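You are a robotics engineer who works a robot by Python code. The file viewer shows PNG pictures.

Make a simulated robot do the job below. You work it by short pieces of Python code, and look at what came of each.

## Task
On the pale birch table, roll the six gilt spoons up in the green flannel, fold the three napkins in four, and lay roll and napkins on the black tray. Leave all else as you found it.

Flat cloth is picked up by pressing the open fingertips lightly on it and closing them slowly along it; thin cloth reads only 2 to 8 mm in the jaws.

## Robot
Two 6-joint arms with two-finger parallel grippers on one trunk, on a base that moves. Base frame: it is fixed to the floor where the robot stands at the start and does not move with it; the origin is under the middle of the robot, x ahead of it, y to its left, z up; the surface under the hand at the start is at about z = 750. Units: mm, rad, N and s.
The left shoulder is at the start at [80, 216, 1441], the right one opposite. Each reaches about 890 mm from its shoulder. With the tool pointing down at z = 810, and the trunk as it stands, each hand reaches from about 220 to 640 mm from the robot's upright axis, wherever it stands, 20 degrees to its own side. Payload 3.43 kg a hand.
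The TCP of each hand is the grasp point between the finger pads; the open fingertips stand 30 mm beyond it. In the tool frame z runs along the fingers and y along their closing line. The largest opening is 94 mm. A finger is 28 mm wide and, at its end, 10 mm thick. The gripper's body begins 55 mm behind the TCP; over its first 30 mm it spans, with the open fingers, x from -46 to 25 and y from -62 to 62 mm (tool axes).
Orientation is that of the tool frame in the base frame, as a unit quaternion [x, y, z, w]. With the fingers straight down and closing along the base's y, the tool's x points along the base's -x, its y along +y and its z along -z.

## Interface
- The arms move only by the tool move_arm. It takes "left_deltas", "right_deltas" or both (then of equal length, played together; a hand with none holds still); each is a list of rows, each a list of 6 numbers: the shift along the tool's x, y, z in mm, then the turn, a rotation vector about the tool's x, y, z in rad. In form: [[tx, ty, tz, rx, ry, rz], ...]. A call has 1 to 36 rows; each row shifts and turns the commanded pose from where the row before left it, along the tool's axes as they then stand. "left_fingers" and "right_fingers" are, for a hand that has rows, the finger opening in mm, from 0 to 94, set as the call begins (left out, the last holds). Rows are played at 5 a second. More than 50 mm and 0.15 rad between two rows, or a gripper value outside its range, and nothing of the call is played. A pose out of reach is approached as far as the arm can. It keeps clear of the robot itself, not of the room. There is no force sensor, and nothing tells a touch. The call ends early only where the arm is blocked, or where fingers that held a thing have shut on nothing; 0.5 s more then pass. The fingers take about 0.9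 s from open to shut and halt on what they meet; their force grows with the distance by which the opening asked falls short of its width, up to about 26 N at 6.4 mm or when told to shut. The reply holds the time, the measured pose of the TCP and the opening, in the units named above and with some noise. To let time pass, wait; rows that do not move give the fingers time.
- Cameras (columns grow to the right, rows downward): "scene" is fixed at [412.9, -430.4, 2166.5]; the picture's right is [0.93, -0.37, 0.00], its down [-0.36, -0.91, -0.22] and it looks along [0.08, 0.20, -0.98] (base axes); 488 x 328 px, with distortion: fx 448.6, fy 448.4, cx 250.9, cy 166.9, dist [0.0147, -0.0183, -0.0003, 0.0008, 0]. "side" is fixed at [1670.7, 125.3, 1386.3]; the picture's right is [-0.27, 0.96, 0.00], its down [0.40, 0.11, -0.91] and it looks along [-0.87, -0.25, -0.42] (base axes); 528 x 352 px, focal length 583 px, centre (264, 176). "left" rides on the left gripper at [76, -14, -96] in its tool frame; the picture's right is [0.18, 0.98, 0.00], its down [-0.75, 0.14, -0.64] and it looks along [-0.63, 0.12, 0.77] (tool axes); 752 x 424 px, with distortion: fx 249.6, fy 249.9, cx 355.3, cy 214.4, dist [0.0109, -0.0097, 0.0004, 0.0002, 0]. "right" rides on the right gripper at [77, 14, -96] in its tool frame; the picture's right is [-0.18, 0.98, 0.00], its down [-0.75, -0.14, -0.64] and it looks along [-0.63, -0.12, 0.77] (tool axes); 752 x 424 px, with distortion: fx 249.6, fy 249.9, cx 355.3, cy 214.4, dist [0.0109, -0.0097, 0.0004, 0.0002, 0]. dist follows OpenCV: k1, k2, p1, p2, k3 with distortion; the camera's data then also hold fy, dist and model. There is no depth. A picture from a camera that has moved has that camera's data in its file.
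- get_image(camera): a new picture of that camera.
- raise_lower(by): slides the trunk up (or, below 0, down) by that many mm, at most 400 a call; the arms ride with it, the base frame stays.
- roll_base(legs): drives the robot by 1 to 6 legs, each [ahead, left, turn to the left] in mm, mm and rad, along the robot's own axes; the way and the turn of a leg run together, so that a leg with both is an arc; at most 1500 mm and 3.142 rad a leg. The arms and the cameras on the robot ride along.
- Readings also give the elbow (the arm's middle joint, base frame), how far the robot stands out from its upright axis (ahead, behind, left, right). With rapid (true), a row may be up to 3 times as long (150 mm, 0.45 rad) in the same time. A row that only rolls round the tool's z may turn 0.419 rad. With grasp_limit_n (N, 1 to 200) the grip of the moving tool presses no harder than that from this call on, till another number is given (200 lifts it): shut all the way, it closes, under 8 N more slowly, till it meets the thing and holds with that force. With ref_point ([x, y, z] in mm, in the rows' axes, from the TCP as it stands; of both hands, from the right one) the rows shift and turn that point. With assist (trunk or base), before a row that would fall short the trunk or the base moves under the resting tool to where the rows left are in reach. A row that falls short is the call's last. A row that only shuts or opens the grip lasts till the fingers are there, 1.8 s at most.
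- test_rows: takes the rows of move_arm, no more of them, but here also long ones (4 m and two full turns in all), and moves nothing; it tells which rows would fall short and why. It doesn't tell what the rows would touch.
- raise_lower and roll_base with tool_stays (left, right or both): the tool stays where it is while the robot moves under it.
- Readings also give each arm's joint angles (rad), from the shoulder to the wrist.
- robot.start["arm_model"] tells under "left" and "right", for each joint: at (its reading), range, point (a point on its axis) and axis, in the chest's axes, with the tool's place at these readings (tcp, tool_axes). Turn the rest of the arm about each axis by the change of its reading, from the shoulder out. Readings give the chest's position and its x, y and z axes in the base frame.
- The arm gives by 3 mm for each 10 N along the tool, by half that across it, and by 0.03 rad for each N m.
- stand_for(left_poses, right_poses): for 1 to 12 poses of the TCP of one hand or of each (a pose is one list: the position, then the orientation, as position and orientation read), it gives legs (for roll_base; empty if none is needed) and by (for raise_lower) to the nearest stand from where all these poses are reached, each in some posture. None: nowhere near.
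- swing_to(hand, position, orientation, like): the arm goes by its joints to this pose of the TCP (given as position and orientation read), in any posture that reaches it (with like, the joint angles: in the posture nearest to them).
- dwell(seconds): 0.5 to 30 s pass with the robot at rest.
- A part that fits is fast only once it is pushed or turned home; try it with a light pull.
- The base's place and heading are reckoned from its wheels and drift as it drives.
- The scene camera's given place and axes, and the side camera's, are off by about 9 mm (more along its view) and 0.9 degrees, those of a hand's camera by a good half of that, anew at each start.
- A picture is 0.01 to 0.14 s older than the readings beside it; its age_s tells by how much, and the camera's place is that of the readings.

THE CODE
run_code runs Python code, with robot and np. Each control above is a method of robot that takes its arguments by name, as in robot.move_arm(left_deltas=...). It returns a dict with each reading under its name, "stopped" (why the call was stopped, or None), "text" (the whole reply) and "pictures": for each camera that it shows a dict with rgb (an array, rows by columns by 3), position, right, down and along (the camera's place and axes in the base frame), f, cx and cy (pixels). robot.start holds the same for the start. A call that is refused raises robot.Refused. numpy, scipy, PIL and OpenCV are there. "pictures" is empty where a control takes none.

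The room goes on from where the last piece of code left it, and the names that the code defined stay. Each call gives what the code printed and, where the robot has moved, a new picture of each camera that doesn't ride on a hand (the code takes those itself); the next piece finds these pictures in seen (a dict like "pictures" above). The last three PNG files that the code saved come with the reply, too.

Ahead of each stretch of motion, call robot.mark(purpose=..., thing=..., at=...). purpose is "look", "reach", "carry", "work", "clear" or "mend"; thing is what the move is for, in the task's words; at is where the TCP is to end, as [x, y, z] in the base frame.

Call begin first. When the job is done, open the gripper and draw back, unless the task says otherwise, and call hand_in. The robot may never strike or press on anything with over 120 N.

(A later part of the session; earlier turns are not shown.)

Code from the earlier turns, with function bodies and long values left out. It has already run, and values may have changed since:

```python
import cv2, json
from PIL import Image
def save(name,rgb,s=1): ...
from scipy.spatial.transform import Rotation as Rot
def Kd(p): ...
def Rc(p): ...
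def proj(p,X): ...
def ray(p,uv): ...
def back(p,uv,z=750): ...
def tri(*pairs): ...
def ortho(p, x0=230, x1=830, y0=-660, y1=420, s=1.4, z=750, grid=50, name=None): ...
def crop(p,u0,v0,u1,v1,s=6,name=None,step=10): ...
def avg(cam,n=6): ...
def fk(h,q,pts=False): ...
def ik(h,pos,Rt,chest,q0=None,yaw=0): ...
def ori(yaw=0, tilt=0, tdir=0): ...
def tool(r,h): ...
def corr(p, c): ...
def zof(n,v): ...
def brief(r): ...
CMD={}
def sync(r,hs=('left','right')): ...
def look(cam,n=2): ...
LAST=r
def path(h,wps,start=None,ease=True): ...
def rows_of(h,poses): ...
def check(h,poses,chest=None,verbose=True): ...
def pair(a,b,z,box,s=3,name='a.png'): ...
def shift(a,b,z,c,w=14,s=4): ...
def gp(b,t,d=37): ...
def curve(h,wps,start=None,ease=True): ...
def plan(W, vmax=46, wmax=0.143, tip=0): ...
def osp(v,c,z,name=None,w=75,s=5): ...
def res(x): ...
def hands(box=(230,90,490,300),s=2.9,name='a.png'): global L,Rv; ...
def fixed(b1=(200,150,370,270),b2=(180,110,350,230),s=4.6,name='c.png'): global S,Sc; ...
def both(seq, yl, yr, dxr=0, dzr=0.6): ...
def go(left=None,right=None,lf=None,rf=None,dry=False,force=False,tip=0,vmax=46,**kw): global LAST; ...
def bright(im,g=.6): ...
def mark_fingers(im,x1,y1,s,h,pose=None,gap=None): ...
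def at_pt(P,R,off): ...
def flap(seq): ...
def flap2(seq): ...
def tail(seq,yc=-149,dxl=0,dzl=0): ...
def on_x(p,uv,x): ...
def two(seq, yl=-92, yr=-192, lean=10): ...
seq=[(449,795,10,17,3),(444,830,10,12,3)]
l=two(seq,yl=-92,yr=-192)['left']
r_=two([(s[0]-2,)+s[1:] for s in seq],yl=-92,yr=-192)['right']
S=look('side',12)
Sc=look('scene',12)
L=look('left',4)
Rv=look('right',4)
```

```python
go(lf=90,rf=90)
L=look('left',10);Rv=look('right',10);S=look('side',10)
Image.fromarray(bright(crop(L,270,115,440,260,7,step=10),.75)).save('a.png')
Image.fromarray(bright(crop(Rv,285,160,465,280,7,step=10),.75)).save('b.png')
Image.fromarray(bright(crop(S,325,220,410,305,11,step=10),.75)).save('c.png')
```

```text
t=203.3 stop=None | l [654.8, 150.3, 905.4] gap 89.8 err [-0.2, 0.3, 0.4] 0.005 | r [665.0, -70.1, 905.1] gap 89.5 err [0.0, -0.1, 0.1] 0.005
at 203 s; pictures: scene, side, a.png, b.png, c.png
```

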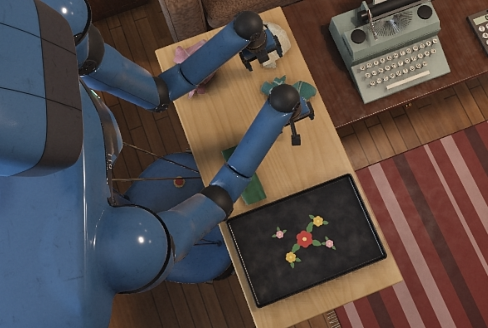

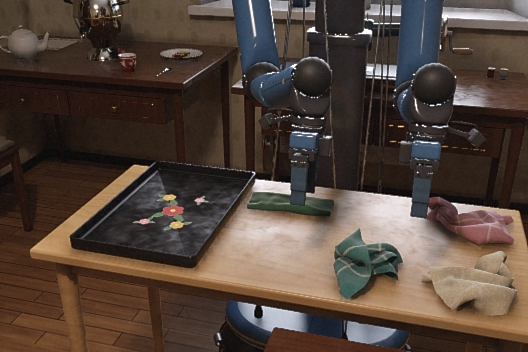

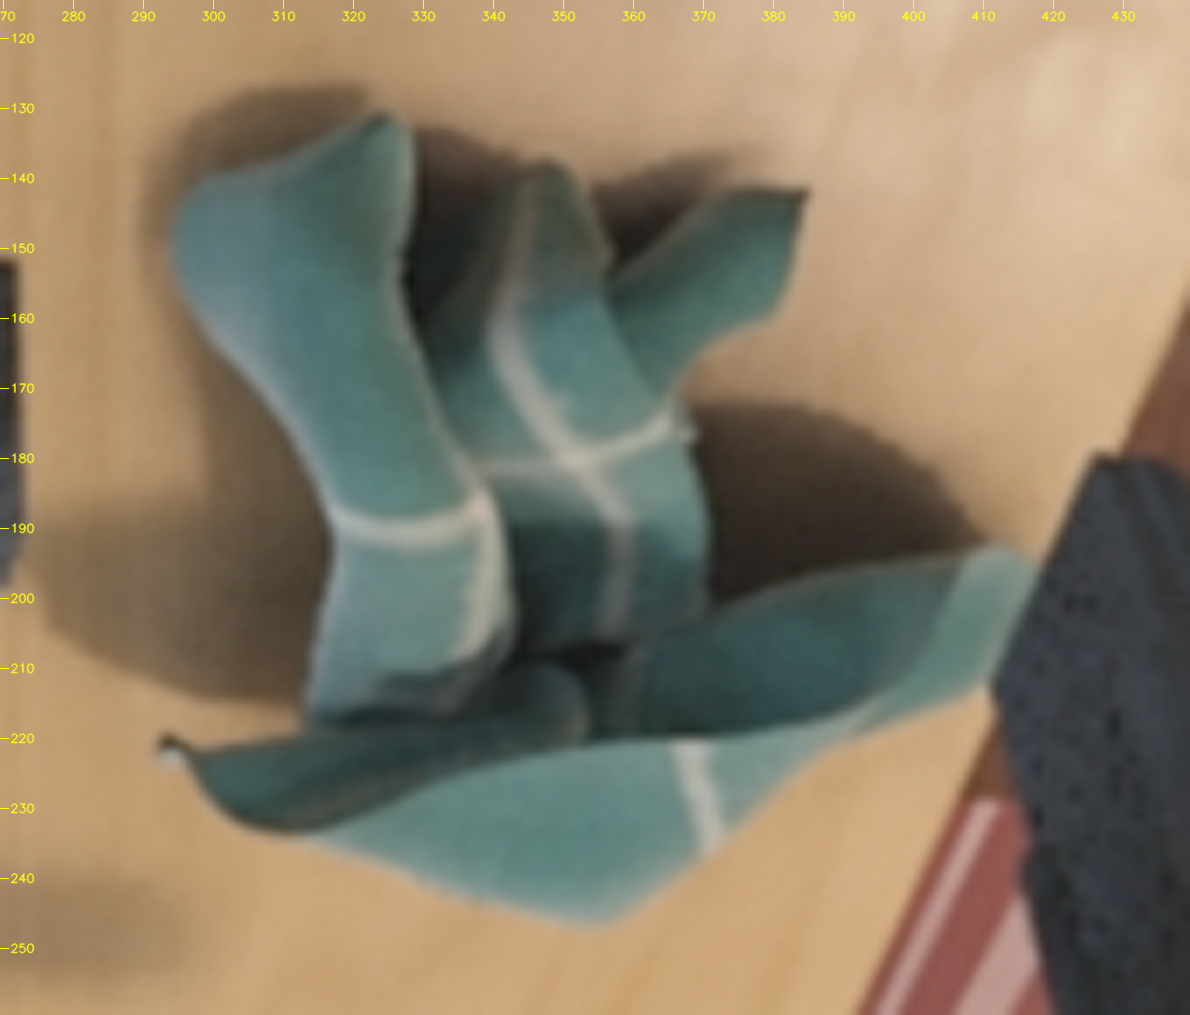

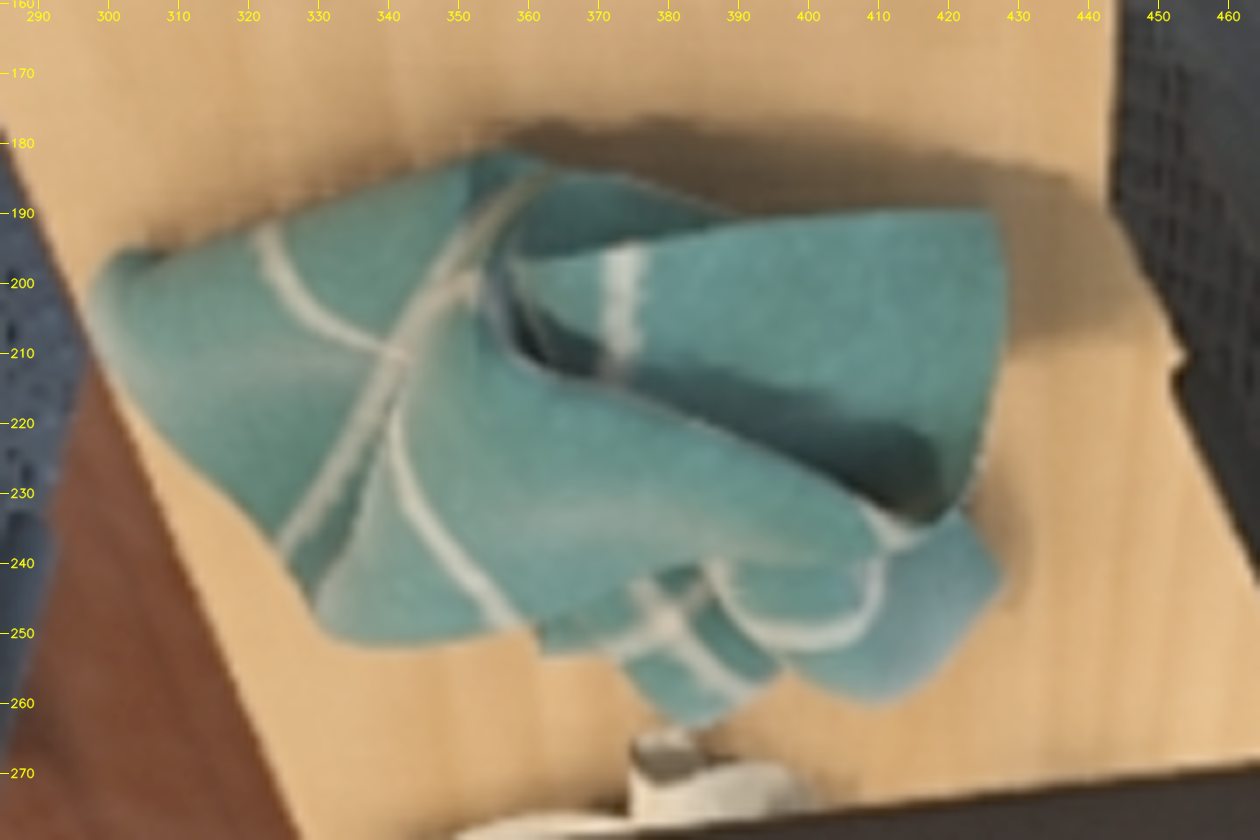

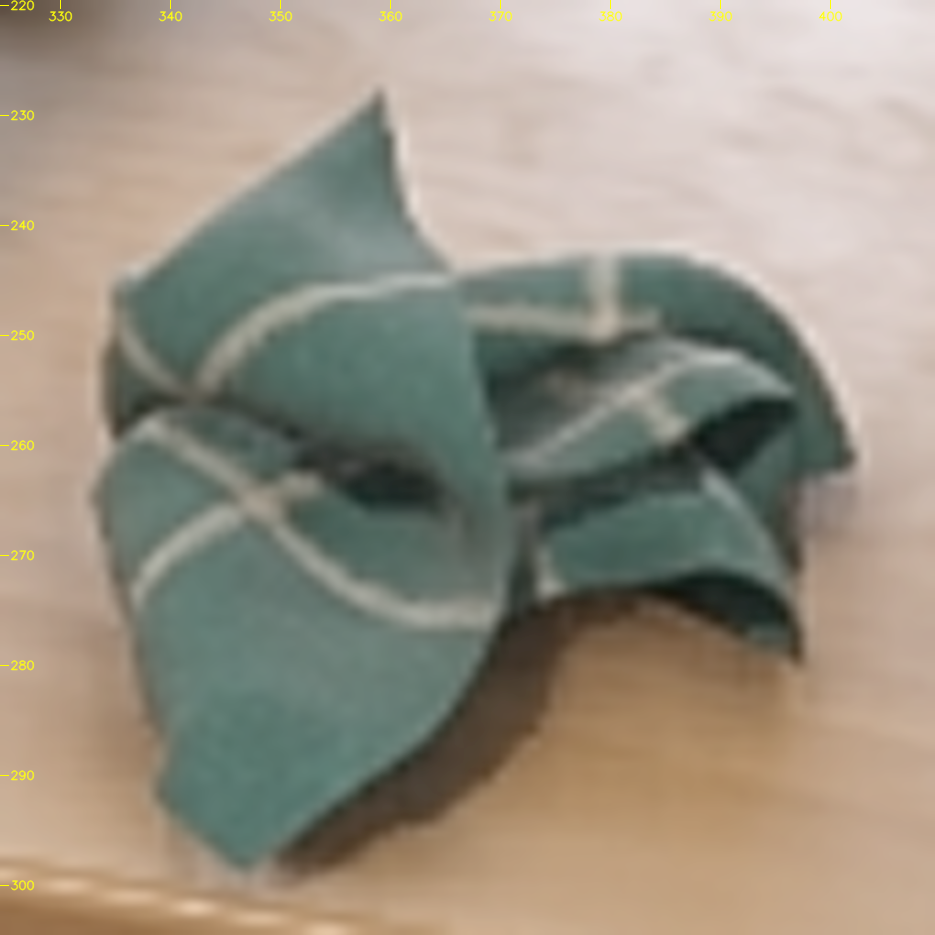

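```python
scuv=lambda x,y,z=760: proj(Sc,np.array([x,y,z],float))
def T(name,*o):
    r=tri(*o);print(name,r)
    return r
T('P1',(L,(293,221)),(Rv,(415,236)),(S,(359,227.5)))
T('P2',(Rv,(427,189.5)),(Sc,scuv(637,20)))
T('P2s',(Rv,(427,189.5)),(S,(335,246)))
T('P3',(L,(385,141.5)),(S,(397.5,279.5)),(Sc,scuv(730,128)))
T('P5',(L,(325,131)),(S,(402,262)))
T('P4',(Rv,(298,202)),(S,(347,298.5)))
T('P4b',(Rv,(305,195.5)),(S,(339,292)))
T('s1',(L,(368,220)),(Rv,(357.5,249)),(S,(366,245)))
T('s2',(Rv,(325,238.5)),(S,(369.5,276)))
T('x1',(Rv,(341,210.5)),(S,(348,265)))
T('s3',(Rv,(322,192.5)),(S,(336.5,275)))
T('s4',(Rv,(373.5,194.5)),(Sc,scuv(696,14)))
T('x2',(L,(352,180.5)),(Rv,(380,248)),(S,(383,256)))
```

```text
P1 (array([639.59614048,  46.56008706, 806.60395456]), [array([6.4, 5. ]), array([ 7.4, -1.7]), array([2.3, 1.5])])
P2 (array([635.06917522,  16.97743562, 768.54084236]), [array([-0.5,  0.3]), array([-0.1,  0.1])])
P2s (array([639.40822913,   4.81999539, 767.17513077]), [array([-4.8, -9.7]), array([ 4.6, -3.1])])
P3 (array([729.17575574, 128.58080367, 759.25028118]), [array([0.6, 0.6]), array([-0. ,  0.2]), array([-0.3,  0. ])])
P5 (array([662.12374583, 132.82579215, 757.38365686]), [array([ 0. , -0.1]), array([-0.1, -0. ])])
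P4 (array([804.5390651 ,  43.53533841, 752.48907766]), [array([0.5, 1. ]), array([-0.8,  0.3])])
P4b (array([789.40321278,  28.76568445, 754.43167619]), [array([-0.3, -0.6]), array([ 0.5, -0.2])])
s1 (array([711.22373064,  63.63034301, 814.40180354]), [array([ 0.5, -0.2]), array([ 0.3, -0.3]), array([-0. , -0.2])])
s2 (array([766.03070512,  79.36198909, 783.49426308]), [array([-0.3, -0.6]), array([ 0.4, -0.3])])
x1 (array([734.26076391,  35.37947667, 779.00814626]), [array([-0.1, -0.3]), array([ 0.2, -0.1])])
s3 (array([756.97950362,  17.02692153, 767.53886388]), [array([0.1, 0.3]), array([-0.2,  0.1])])
s4 (array([688.68030713,   3.84193716, 792.23162743]), [array([-0.8,  0. ]), array([-0.2,  0.1])])
x2 (array([693.0448421,  94.9827517, 784.8049422]), [array([ 0.5, -1.4]), array([0.1, 0.1]), array([-0.7, -0.5])])
at 203 s; pictures: none, as the robot has not moved
```

```python
T('P1',(L,(293,221)),(S,(359,227.5)),(Sc,scuv(657,62)))
T('e5',(L,(317,188)),(Rv,(410,240)))
T('k5',(L,(295,147)),(Sc,scuv(633,108)))
robot.mark(purpose='reach',thing='teal napkin (two corners)',at=[660,135,835])
go(left=[([660,134,812],ori(-100,10,-100),8)],right=[([636,14,815],ori(28,10,50),8)],lf=44,rf=44,tip=30)
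L=look('left',4);Rv=look('right',4)
hands(box=(240,70,480,280),s=3.1,name='a.png')
A=ortho(L,590,760,-30,180,s=3.6,z=762,grid=20);B=ortho(Rv,590,760,-30,180,s=3.6,z=770,grid=20)
for h in ('left','right'):
    mark_fingers(A,760,180,3.6,h);mark_fingers(B,760,180,3.6,h)
Image.fromarray(np.hstack([bright(A,.8),bright(B,.8)])).save('b.png')
```

```text
P1 (array([640.21496037,  45.5307326 , 806.18406634]), [array([6.9, 5.4]), array([1.7, 1.7]), array([-2.5,  1. ])])
e5 (array([655.78588784,  80.41160652, 783.38058598]), [array([-1.1, -0.1]), array([-0.9,  0.1])])
k5 (array([633.76992346, 110.39284915, 753.81198102]), [array([0.2, 0. ]), array([-0.1,  0. ])])
left rows 10 max step 8 turn 0.040 ik err 0.2 margin 0.13 dq 0.05 elbow z 988 [ 0.15  0.25  1.57  0.17 -1.88 -1.85]
right rows 10 max step 13 turn 0.134 ik err 0.0 margin 0.21 dq 0.15 elbow z 1015 [-0.68  0.38  1.39  0.03 -1.6   0.19]
t=205.8 stop=None | l [660.3, 139.8, 842.0] gap 43.8 err [-0.6, 0.7, 0.5] 0.004 | r [632.7, 9.5, 844.2] gap 44.2 err [0.0, -0.5, -0.3] 0.002
at 206 s; pictures: scene, side, a.png, b.png
```

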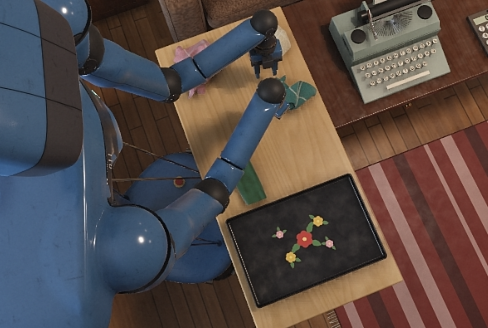

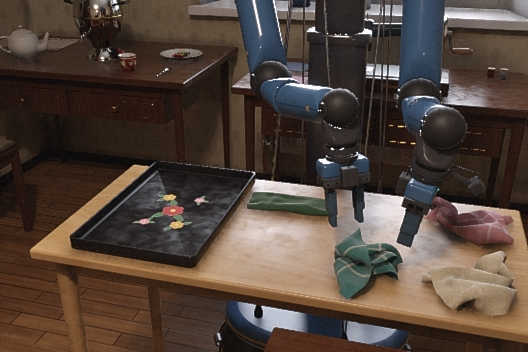

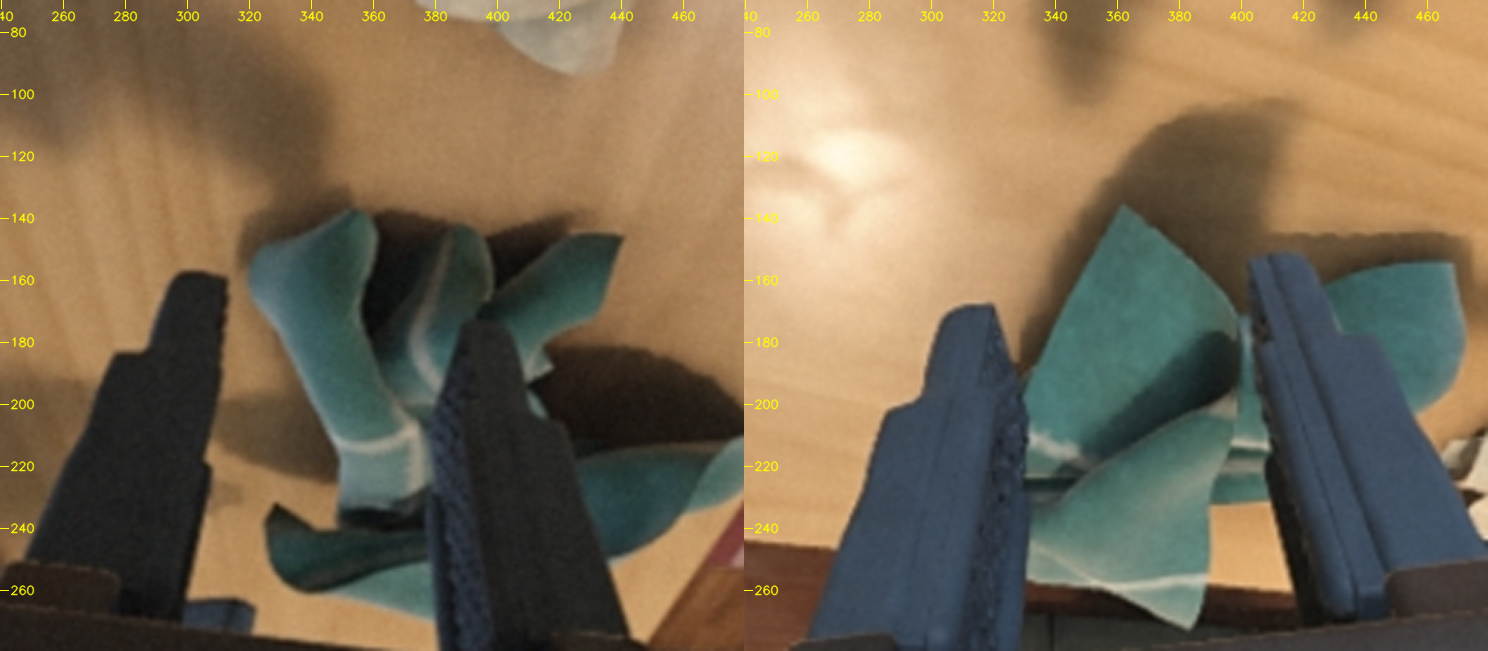

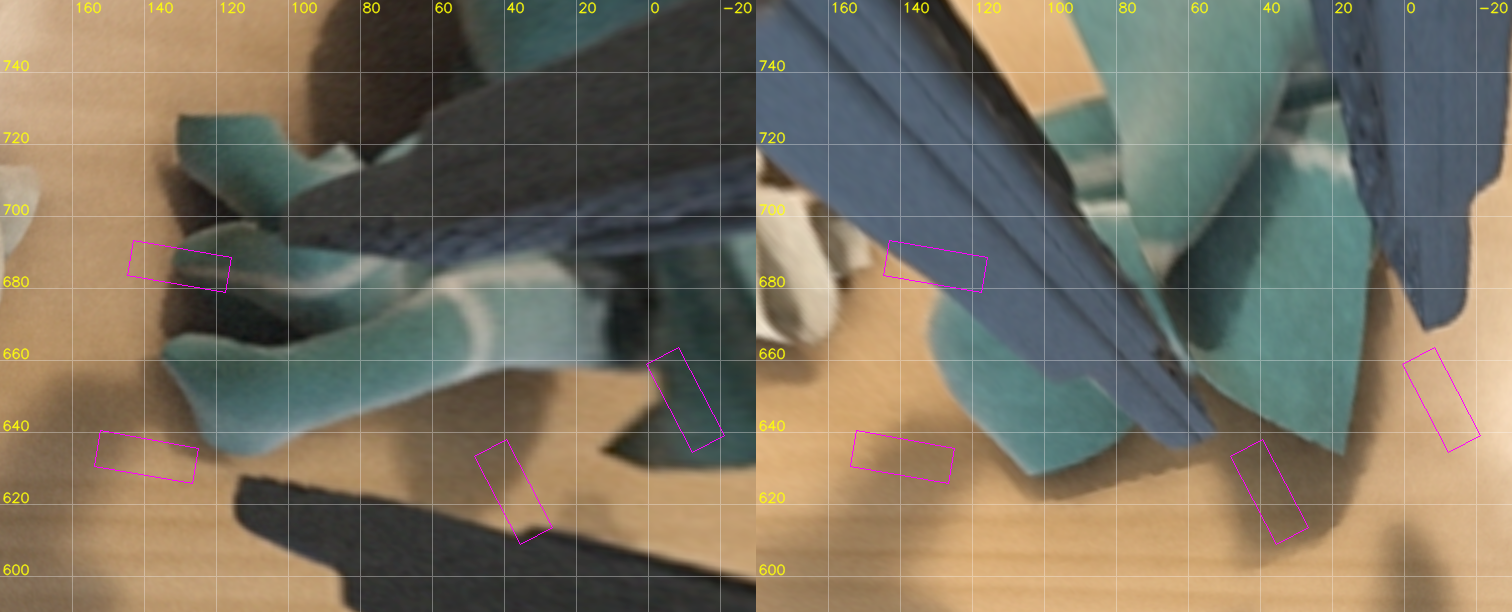

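```python
robot.mark(purpose='reach',thing='teal napkin (two corners)',at=[638,118,789])
RL=ori(-8,15,-90);RR=ori(25,15,100)
go(left=[([634,122,800],ori(-30,15,-90),8),([637,111,775],RL,3),([638,110,760],RL,3)],right=[([636,14,800],RR,8),([641,18,778],RR,3),([642,20,762],RR,3)],lf=40,rf=44,tip=30)
hands(box=(260,90,460,260),s=3.7,name='a.png')
fixed(b1=(310,190,440,310),b2=(230,50,360,170),s=6)
```

```text
left rows 16 max step 10 turn 0.141 ik err 0.2 margin 0.12 dq 0.14 elbow z 989 [ 0.15  0.16  1.52  0.26 -1.72 -0.26]
right rows 16 max step 8 turn 0.031 ik err 0.2 margin 0.40 dq 0.04 elbow z 1019 [-0.59  0.46  1.1   0.24 -1.45  0.14]
t=209.4 stop=None | l [637.8, 118.1, 789.2] gap 39.8 err [-0.2, 0.3, 0.2] 0.005 | r [643.4, 12.0, 790.7] gap 44.2 err [0.1, -0.4, -0.3] 0.004
at 209 s; pictures: scene, side, a.png, c.png
```

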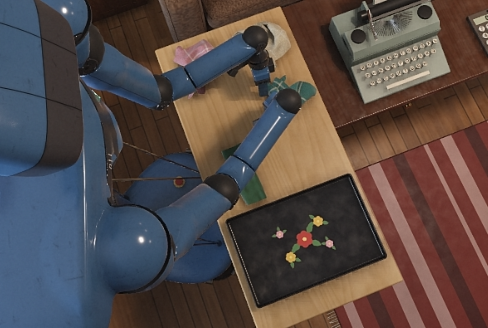

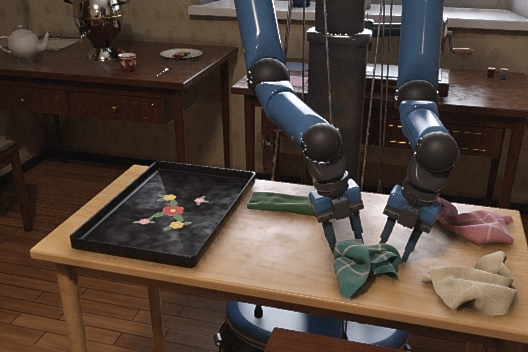

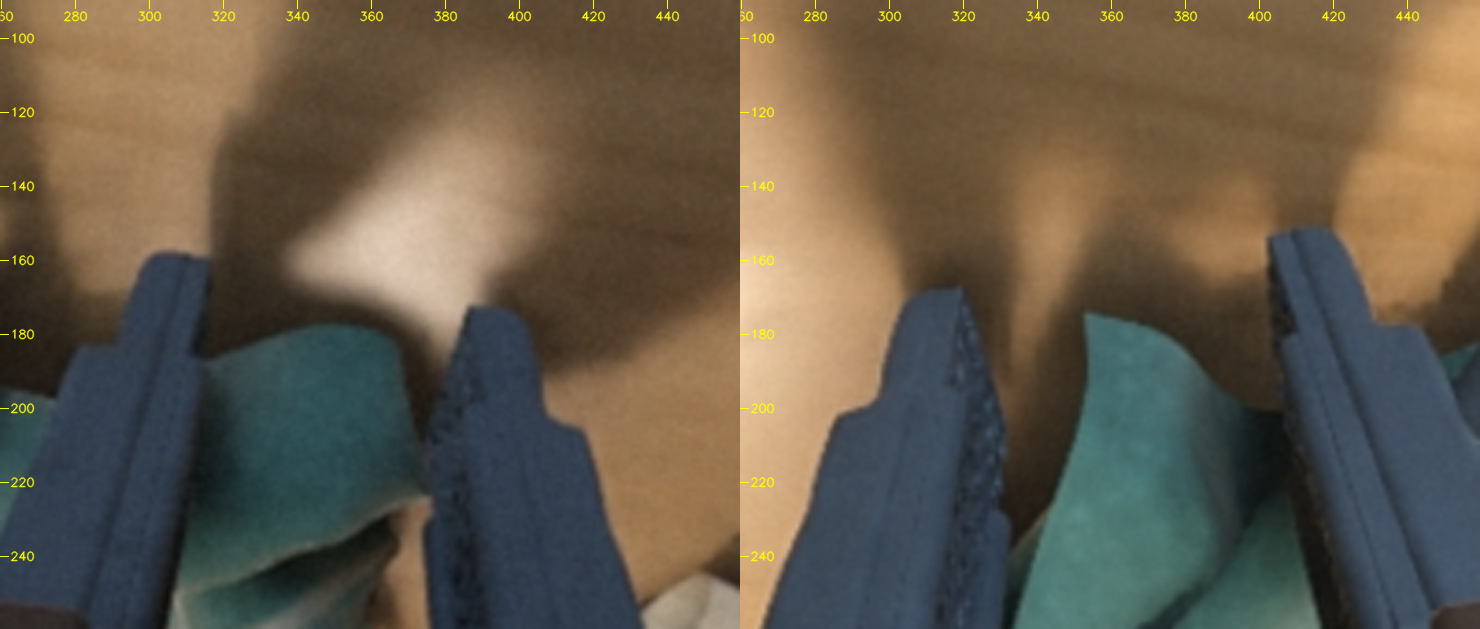

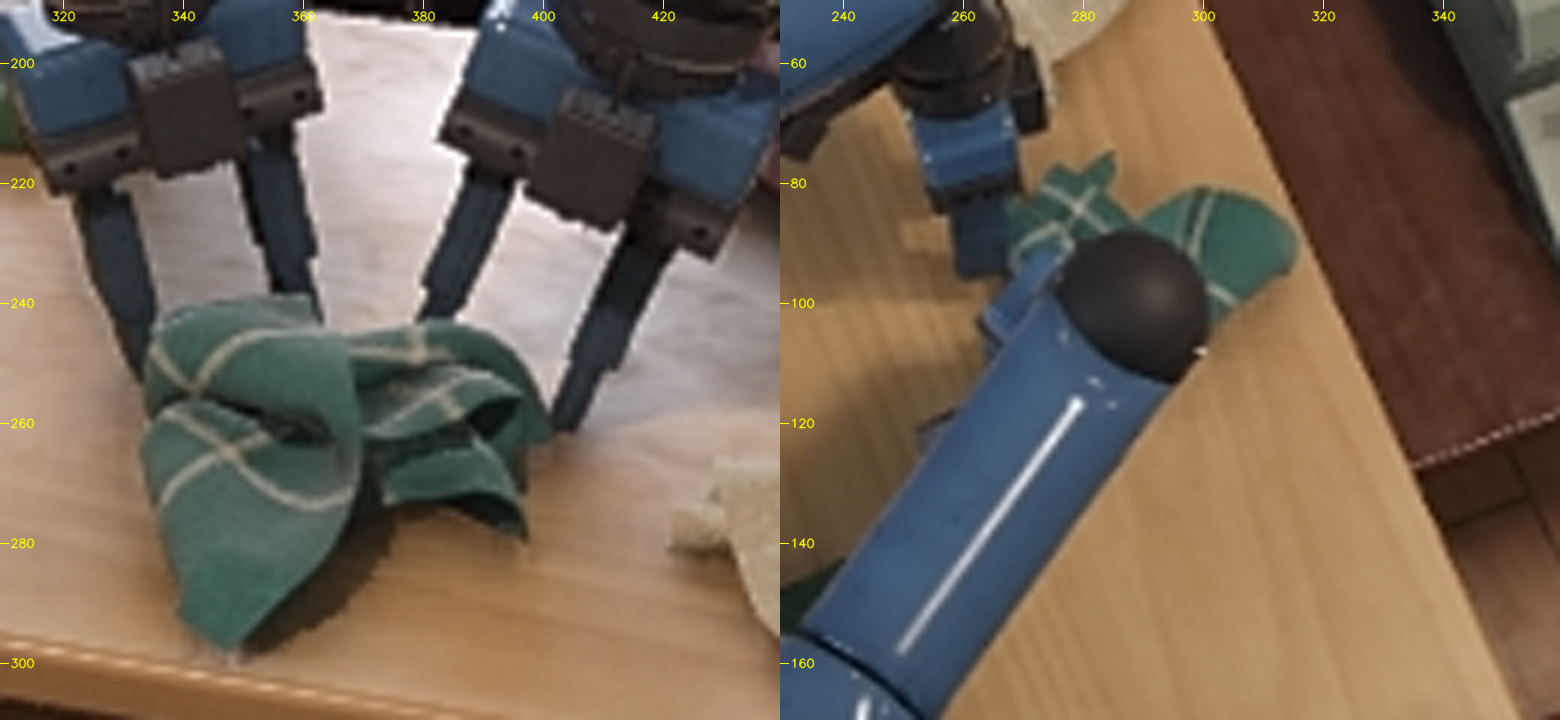

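```python
Rv=look('right',8);L=look('left',8)
im=crop(Rv,290,130,490,290,5,step=10)
im=np.ascontiguousarray(bright(im,.6))
p,R=tool(LAST,'right')
for yy in (-22,0,22):
  for zz in (30,15,0,-15):
    q=proj(Rv,np.array([[-14,yy,zz],[14,yy,zz]])@R.T+p)
    q=(q-[290,130]+.5)*5
    cv2.line(im,tuple(np.int32(q[0])),tuple(np.int32(q[1])),(255,0,255) if zz==30 else (255,255,0),1)
Image.fromarray(im).save('a.png')
Image.fromarray(bright(crop(L,180,130,420,290,5,step=10),.6)).save('b.png')
```

```text
at 209 s; pictures: a.png, b.png
```

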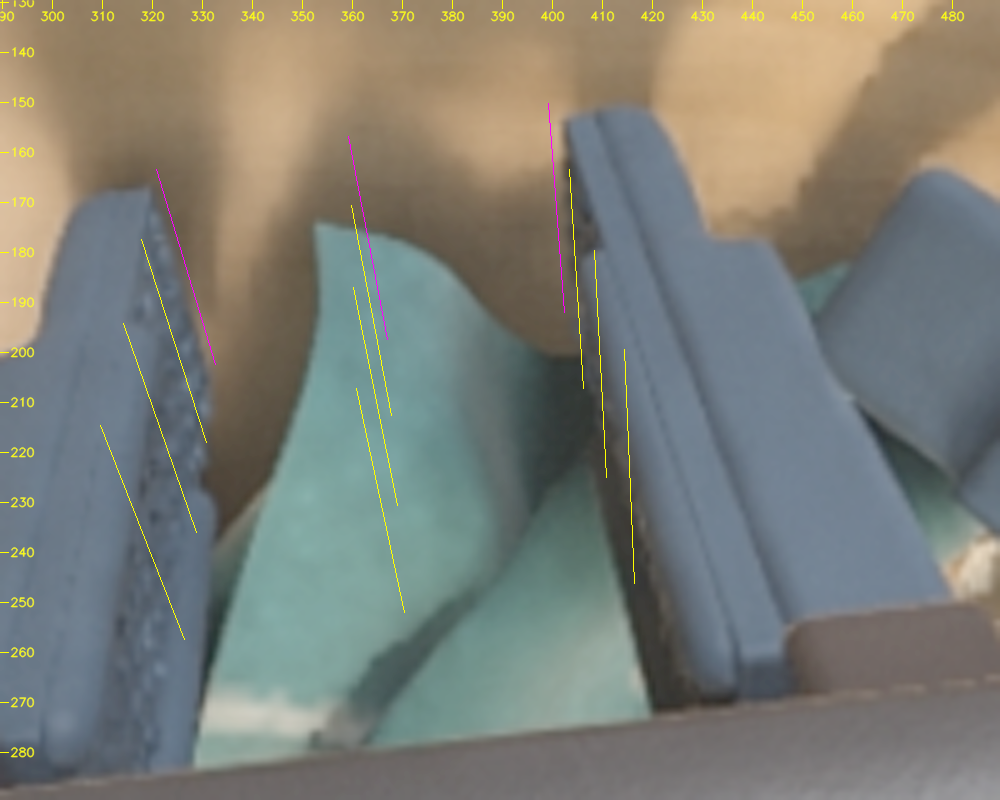

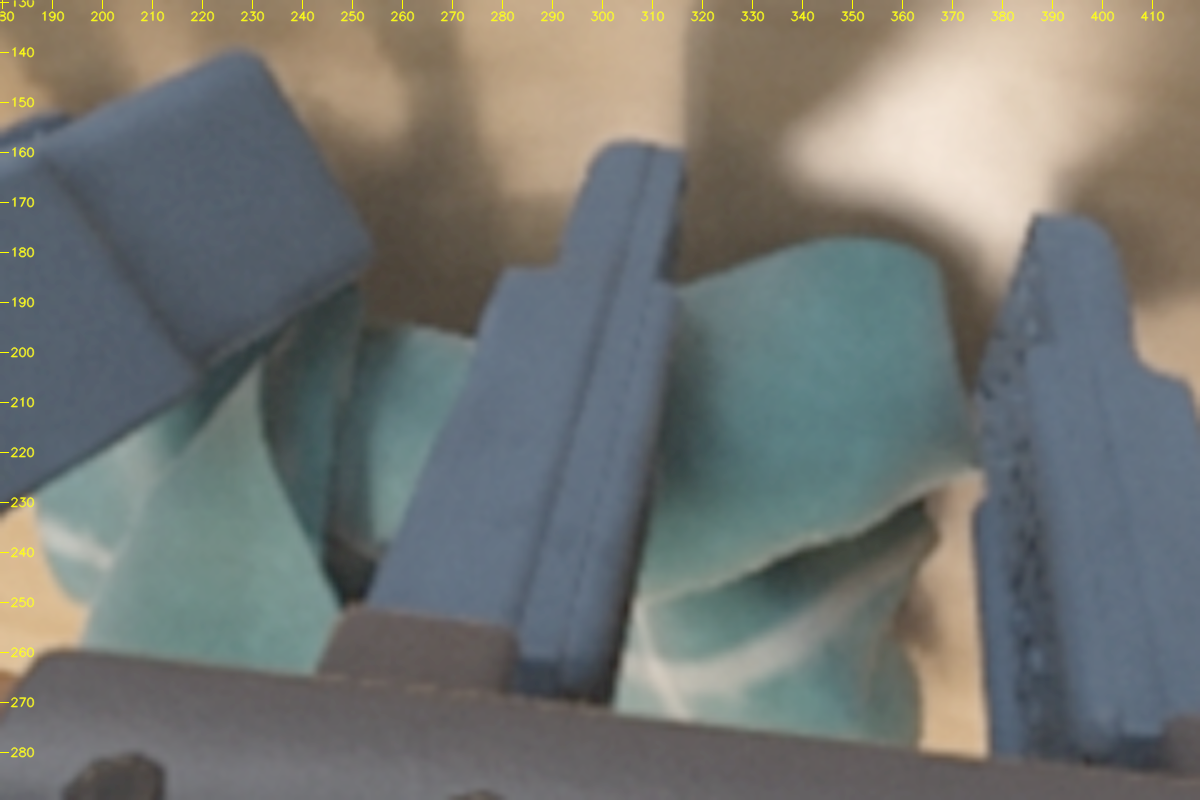

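```python
go(left=[([640,110,755.5],None,14)],right=[([640,19,761],None,3),([640,19,760],None,11)],lf=0,rf=0,tip=30,grasp_limit_n=7)
hands(box=(260,90,460,260),s=3.7,name='a.png')
```

```text
left rows 14 max step 1 turn 0.000 ik err 0.1 margin 0.29 dq 0.00 elbow z 989 [ 0.15  0.17  1.5   0.26 -1.7  -0.26]
right rows 14 max step 1 turn 0.000 ik err 0.2 margin 0.56 dq 0.00 elbow z 1030 [-0.59  0.45  1.1   0.24 -1.45  0.14]
t=215.2 stop=None | l [639.5, 117.8, 785.2] gap 9.0 err [-0.5, 0.0, 0.7] 0.003 | r [641.8, 11.5, 789.5] gap 6.2 err [0.5, 0.1, 0.5] 0.003
at 215 s; pictures: scene, side, a.png
```

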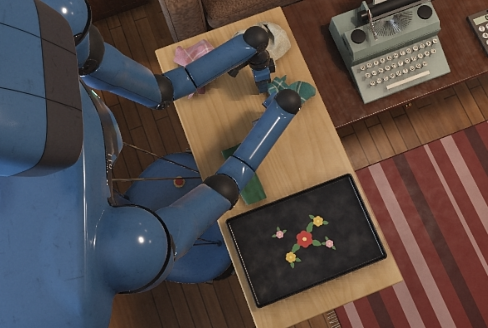

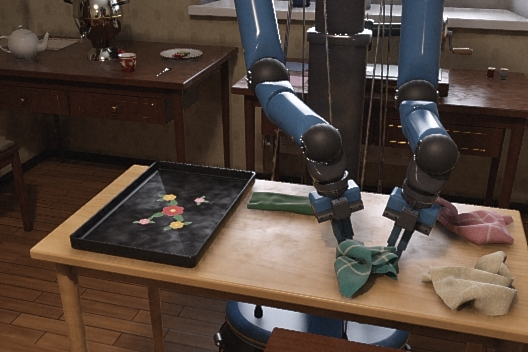

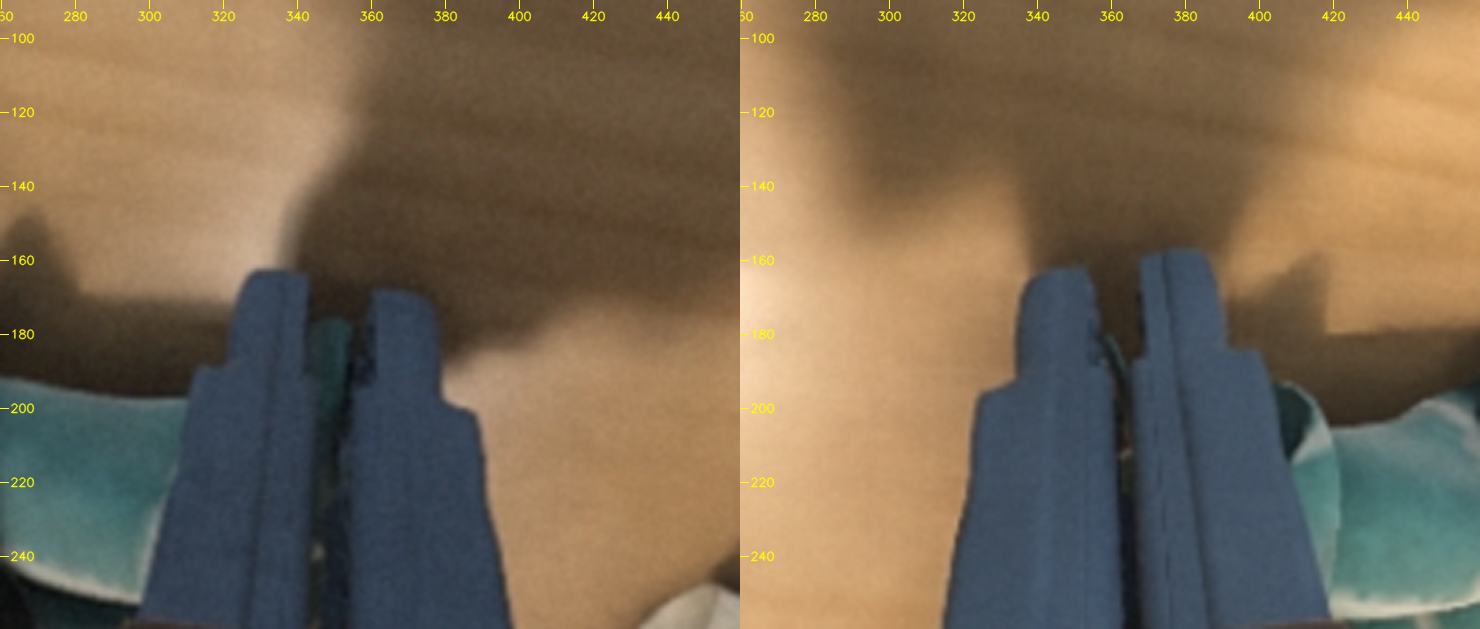

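```python
OG=[0,0,24]
def nR(h,yaw,tilt,lean,az=0):
    s=-1 if h=='left' else 1
    return Rot.from_euler('z',az,degrees=True).as_matrix()@Rot.from_euler('y',-tilt,degrees=True).as_matrix()@ori(s*yaw,lean,s*90)
def nap(seq,dxl=0):
    # seq: (x,yc,z,half width,yaw,tilt,lean,n) of the grip points
    l=[];r_=[]
    for x,yc,z,hw,yaw,t,ln,n in seq:
        R1=nR('left',yaw,t,ln);R2=nR('right',yaw,t,ln)
        l.append((at_pt([x+dxl,yc+hw,z],R1,OG),R1,n));r_.append((at_pt([x-dxl,yc-hw,z],R2,OG),R2,n))
    return dict(left=l,right=r_)
def sidepic(box=(230,100,450,310),s=4.5,name='c.png'):
    global S
    S=look('side',4);Image.fromarray(crop(S,*box,s,step=20)).save(name)
robot.mark(purpose='work',thing='teal napkin (lift and spread)',at=[630,75,950])
a=nap([(638,55,800,55,25,3,12,4),(640,25,870,72,42,14,8,5),(645,-5,935,82,55,30,5,5)])
go(**a,grasp_limit_n=15)
hands(box=(150,60,600,330),s=1.7,name='a.png');sidepic()
```

```text
left rows 14 max step 17 turn 0.104 ik err 0.1 margin 0.21 dq 0.08 elbow z 977 [-0.04 -0.04  2.23  0.07 -1.67 -0.92]
right rows 14 max step 20 turn 0.101 ik err 0.1 margin 0.31 dq 0.08 elbow z 987 [-0.62  0.14  2.02 -0.22 -1.67 -0.44]
t=218.3 stop=None | l [632.0, 78.7, 956.2] gap 2.5 err [-1.0, -0.4, 0.5] 0.004 | r [632.8, -89.7, 955.9] gap 6.2 err [-0.2, -0.6, 0.2] 0.002
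at 219 s; pictures: scene, side, a.png, c.png
```

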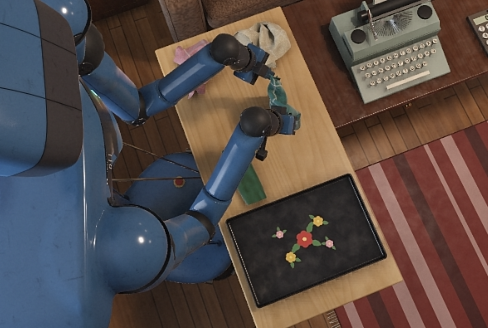

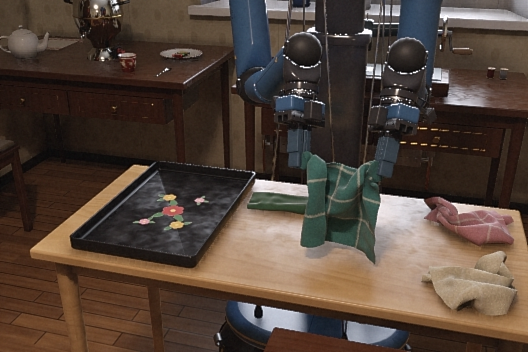

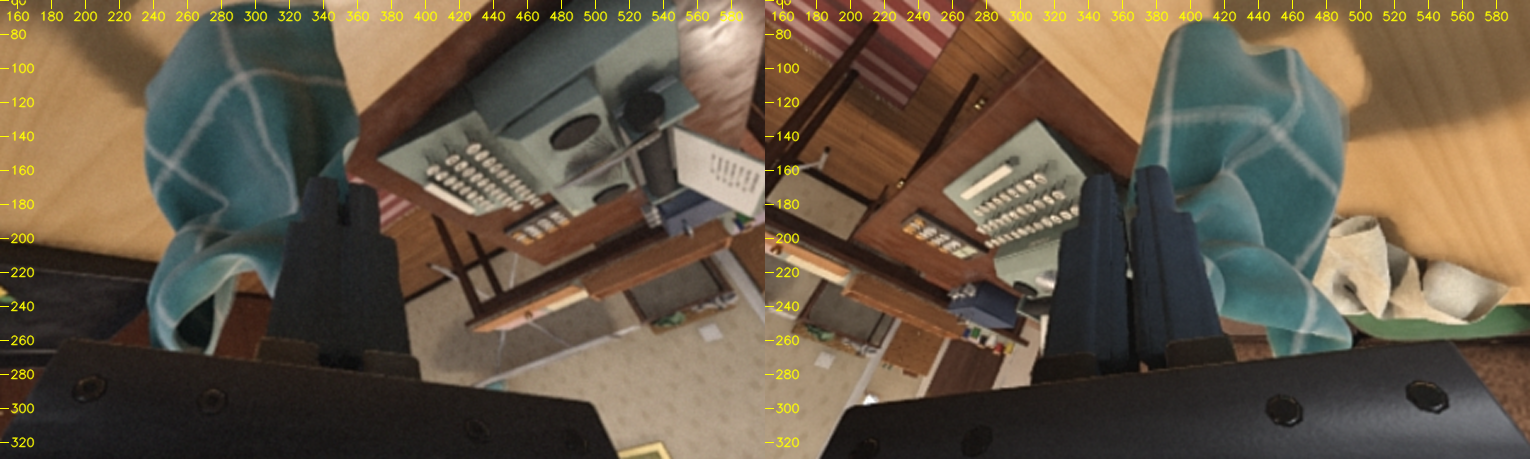

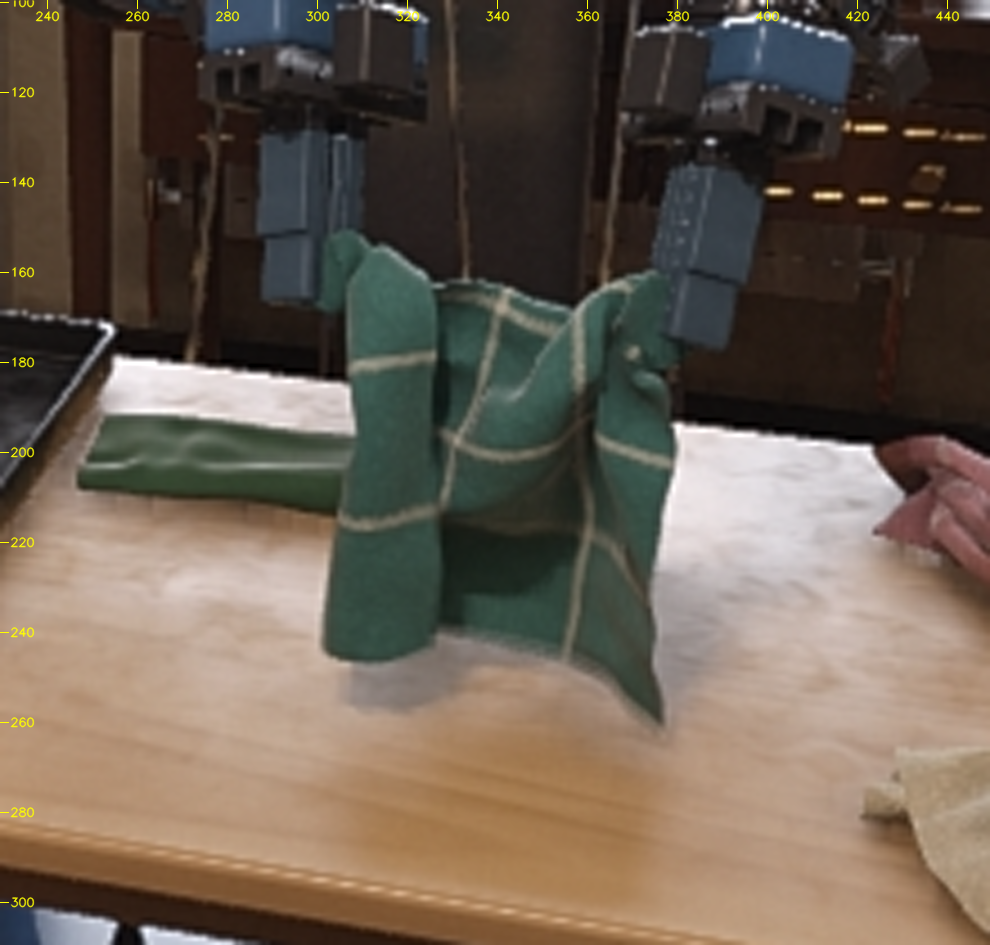

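```python
a=nap([(648,-10,975,95,65,36,3,4),(650,-15,1005,106,72,42,0,4)])
go(**a)
hands(box=(150,0,600,330),s=1.7,name='a.png');sidepic()
Image.fromarray(np.hstack([bright(crop(L,280,120,420,280,5,step=10),.6),bright(crop(Rv,300,120,440,280,5,step=10),.6)])).save('b.png')
```

```text
left rows 8 max step 13 turn 0.070 ik err 0.2 margin 0.16 dq 0.06 elbow z 977 [-0.06 -0.05  2.41 -0.04 -1.62 -1.21]
right rows 8 max step 14 turn 0.070 ik err 0.2 margin 0.31 dq 0.07 elbow z 985 [-0.65  0.12  2.21 -0.42 -1.69 -0.79]
t=222.3 stop=None | l [633.2, 89.3, 1024.3] gap 2.5 err [-0.7, -1.7, 1.5] 0.010 | r [633.9, -119.3, 1022.3] gap 6.2 err [-0.0, 1.7, -0.5] 0.006
at 223 s; pictures: scene, side, a.png, c.png, b.png
```

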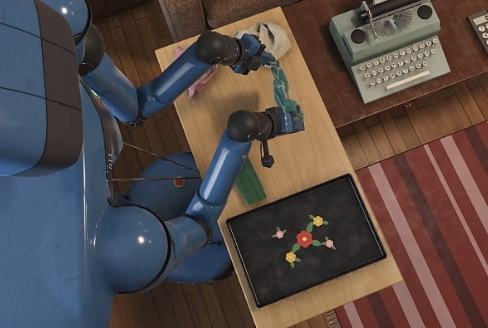

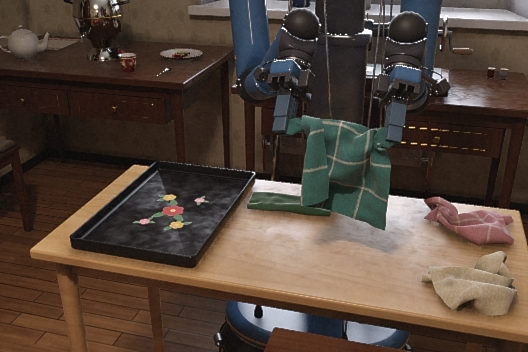

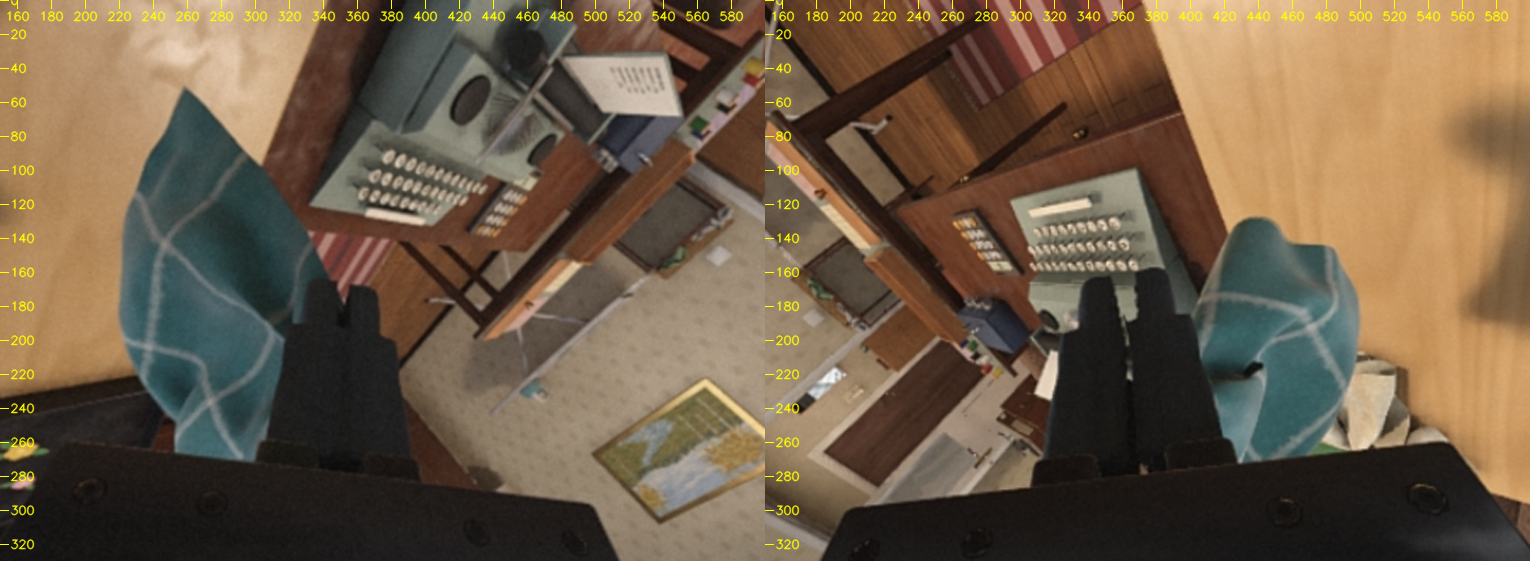

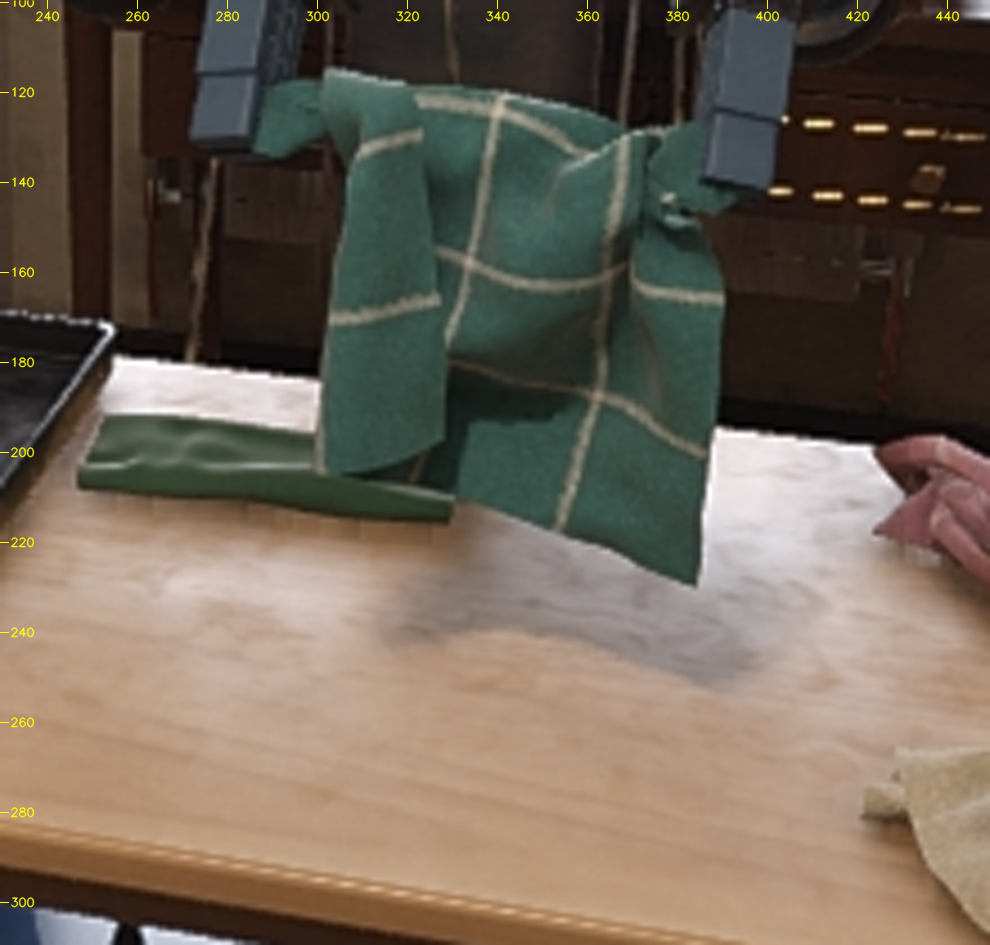

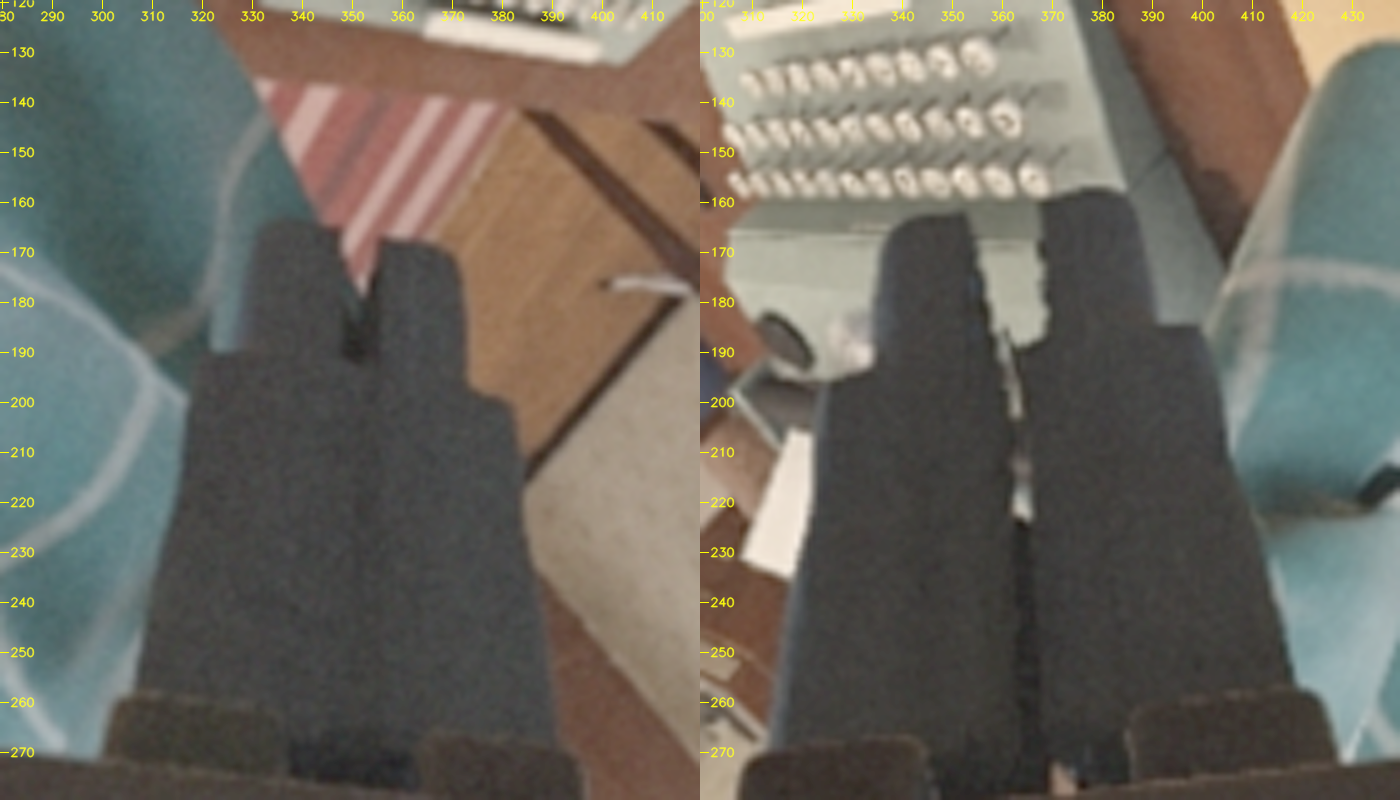

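```python
Sc=look('scene',12);S=look('side',12)
r=robot.get_image(camera='left');print(r.get('left_position'),r.get('right_position'),CMD['left'][0],CMD['right'][0])
Image.fromarray(bright(crop(Sc,245,45,325,135,11,step=10),.7)).save('a.png')
Image.fromarray(bright(crop(S,270,105,410,180,11,step=10),.7)).save('b.png')
```

```text
None None [ 633.94086545   91.         1022.83547581] [ 633.94086545 -121.         1022.83547581]
at 223 s; pictures: a.png, b.png
```

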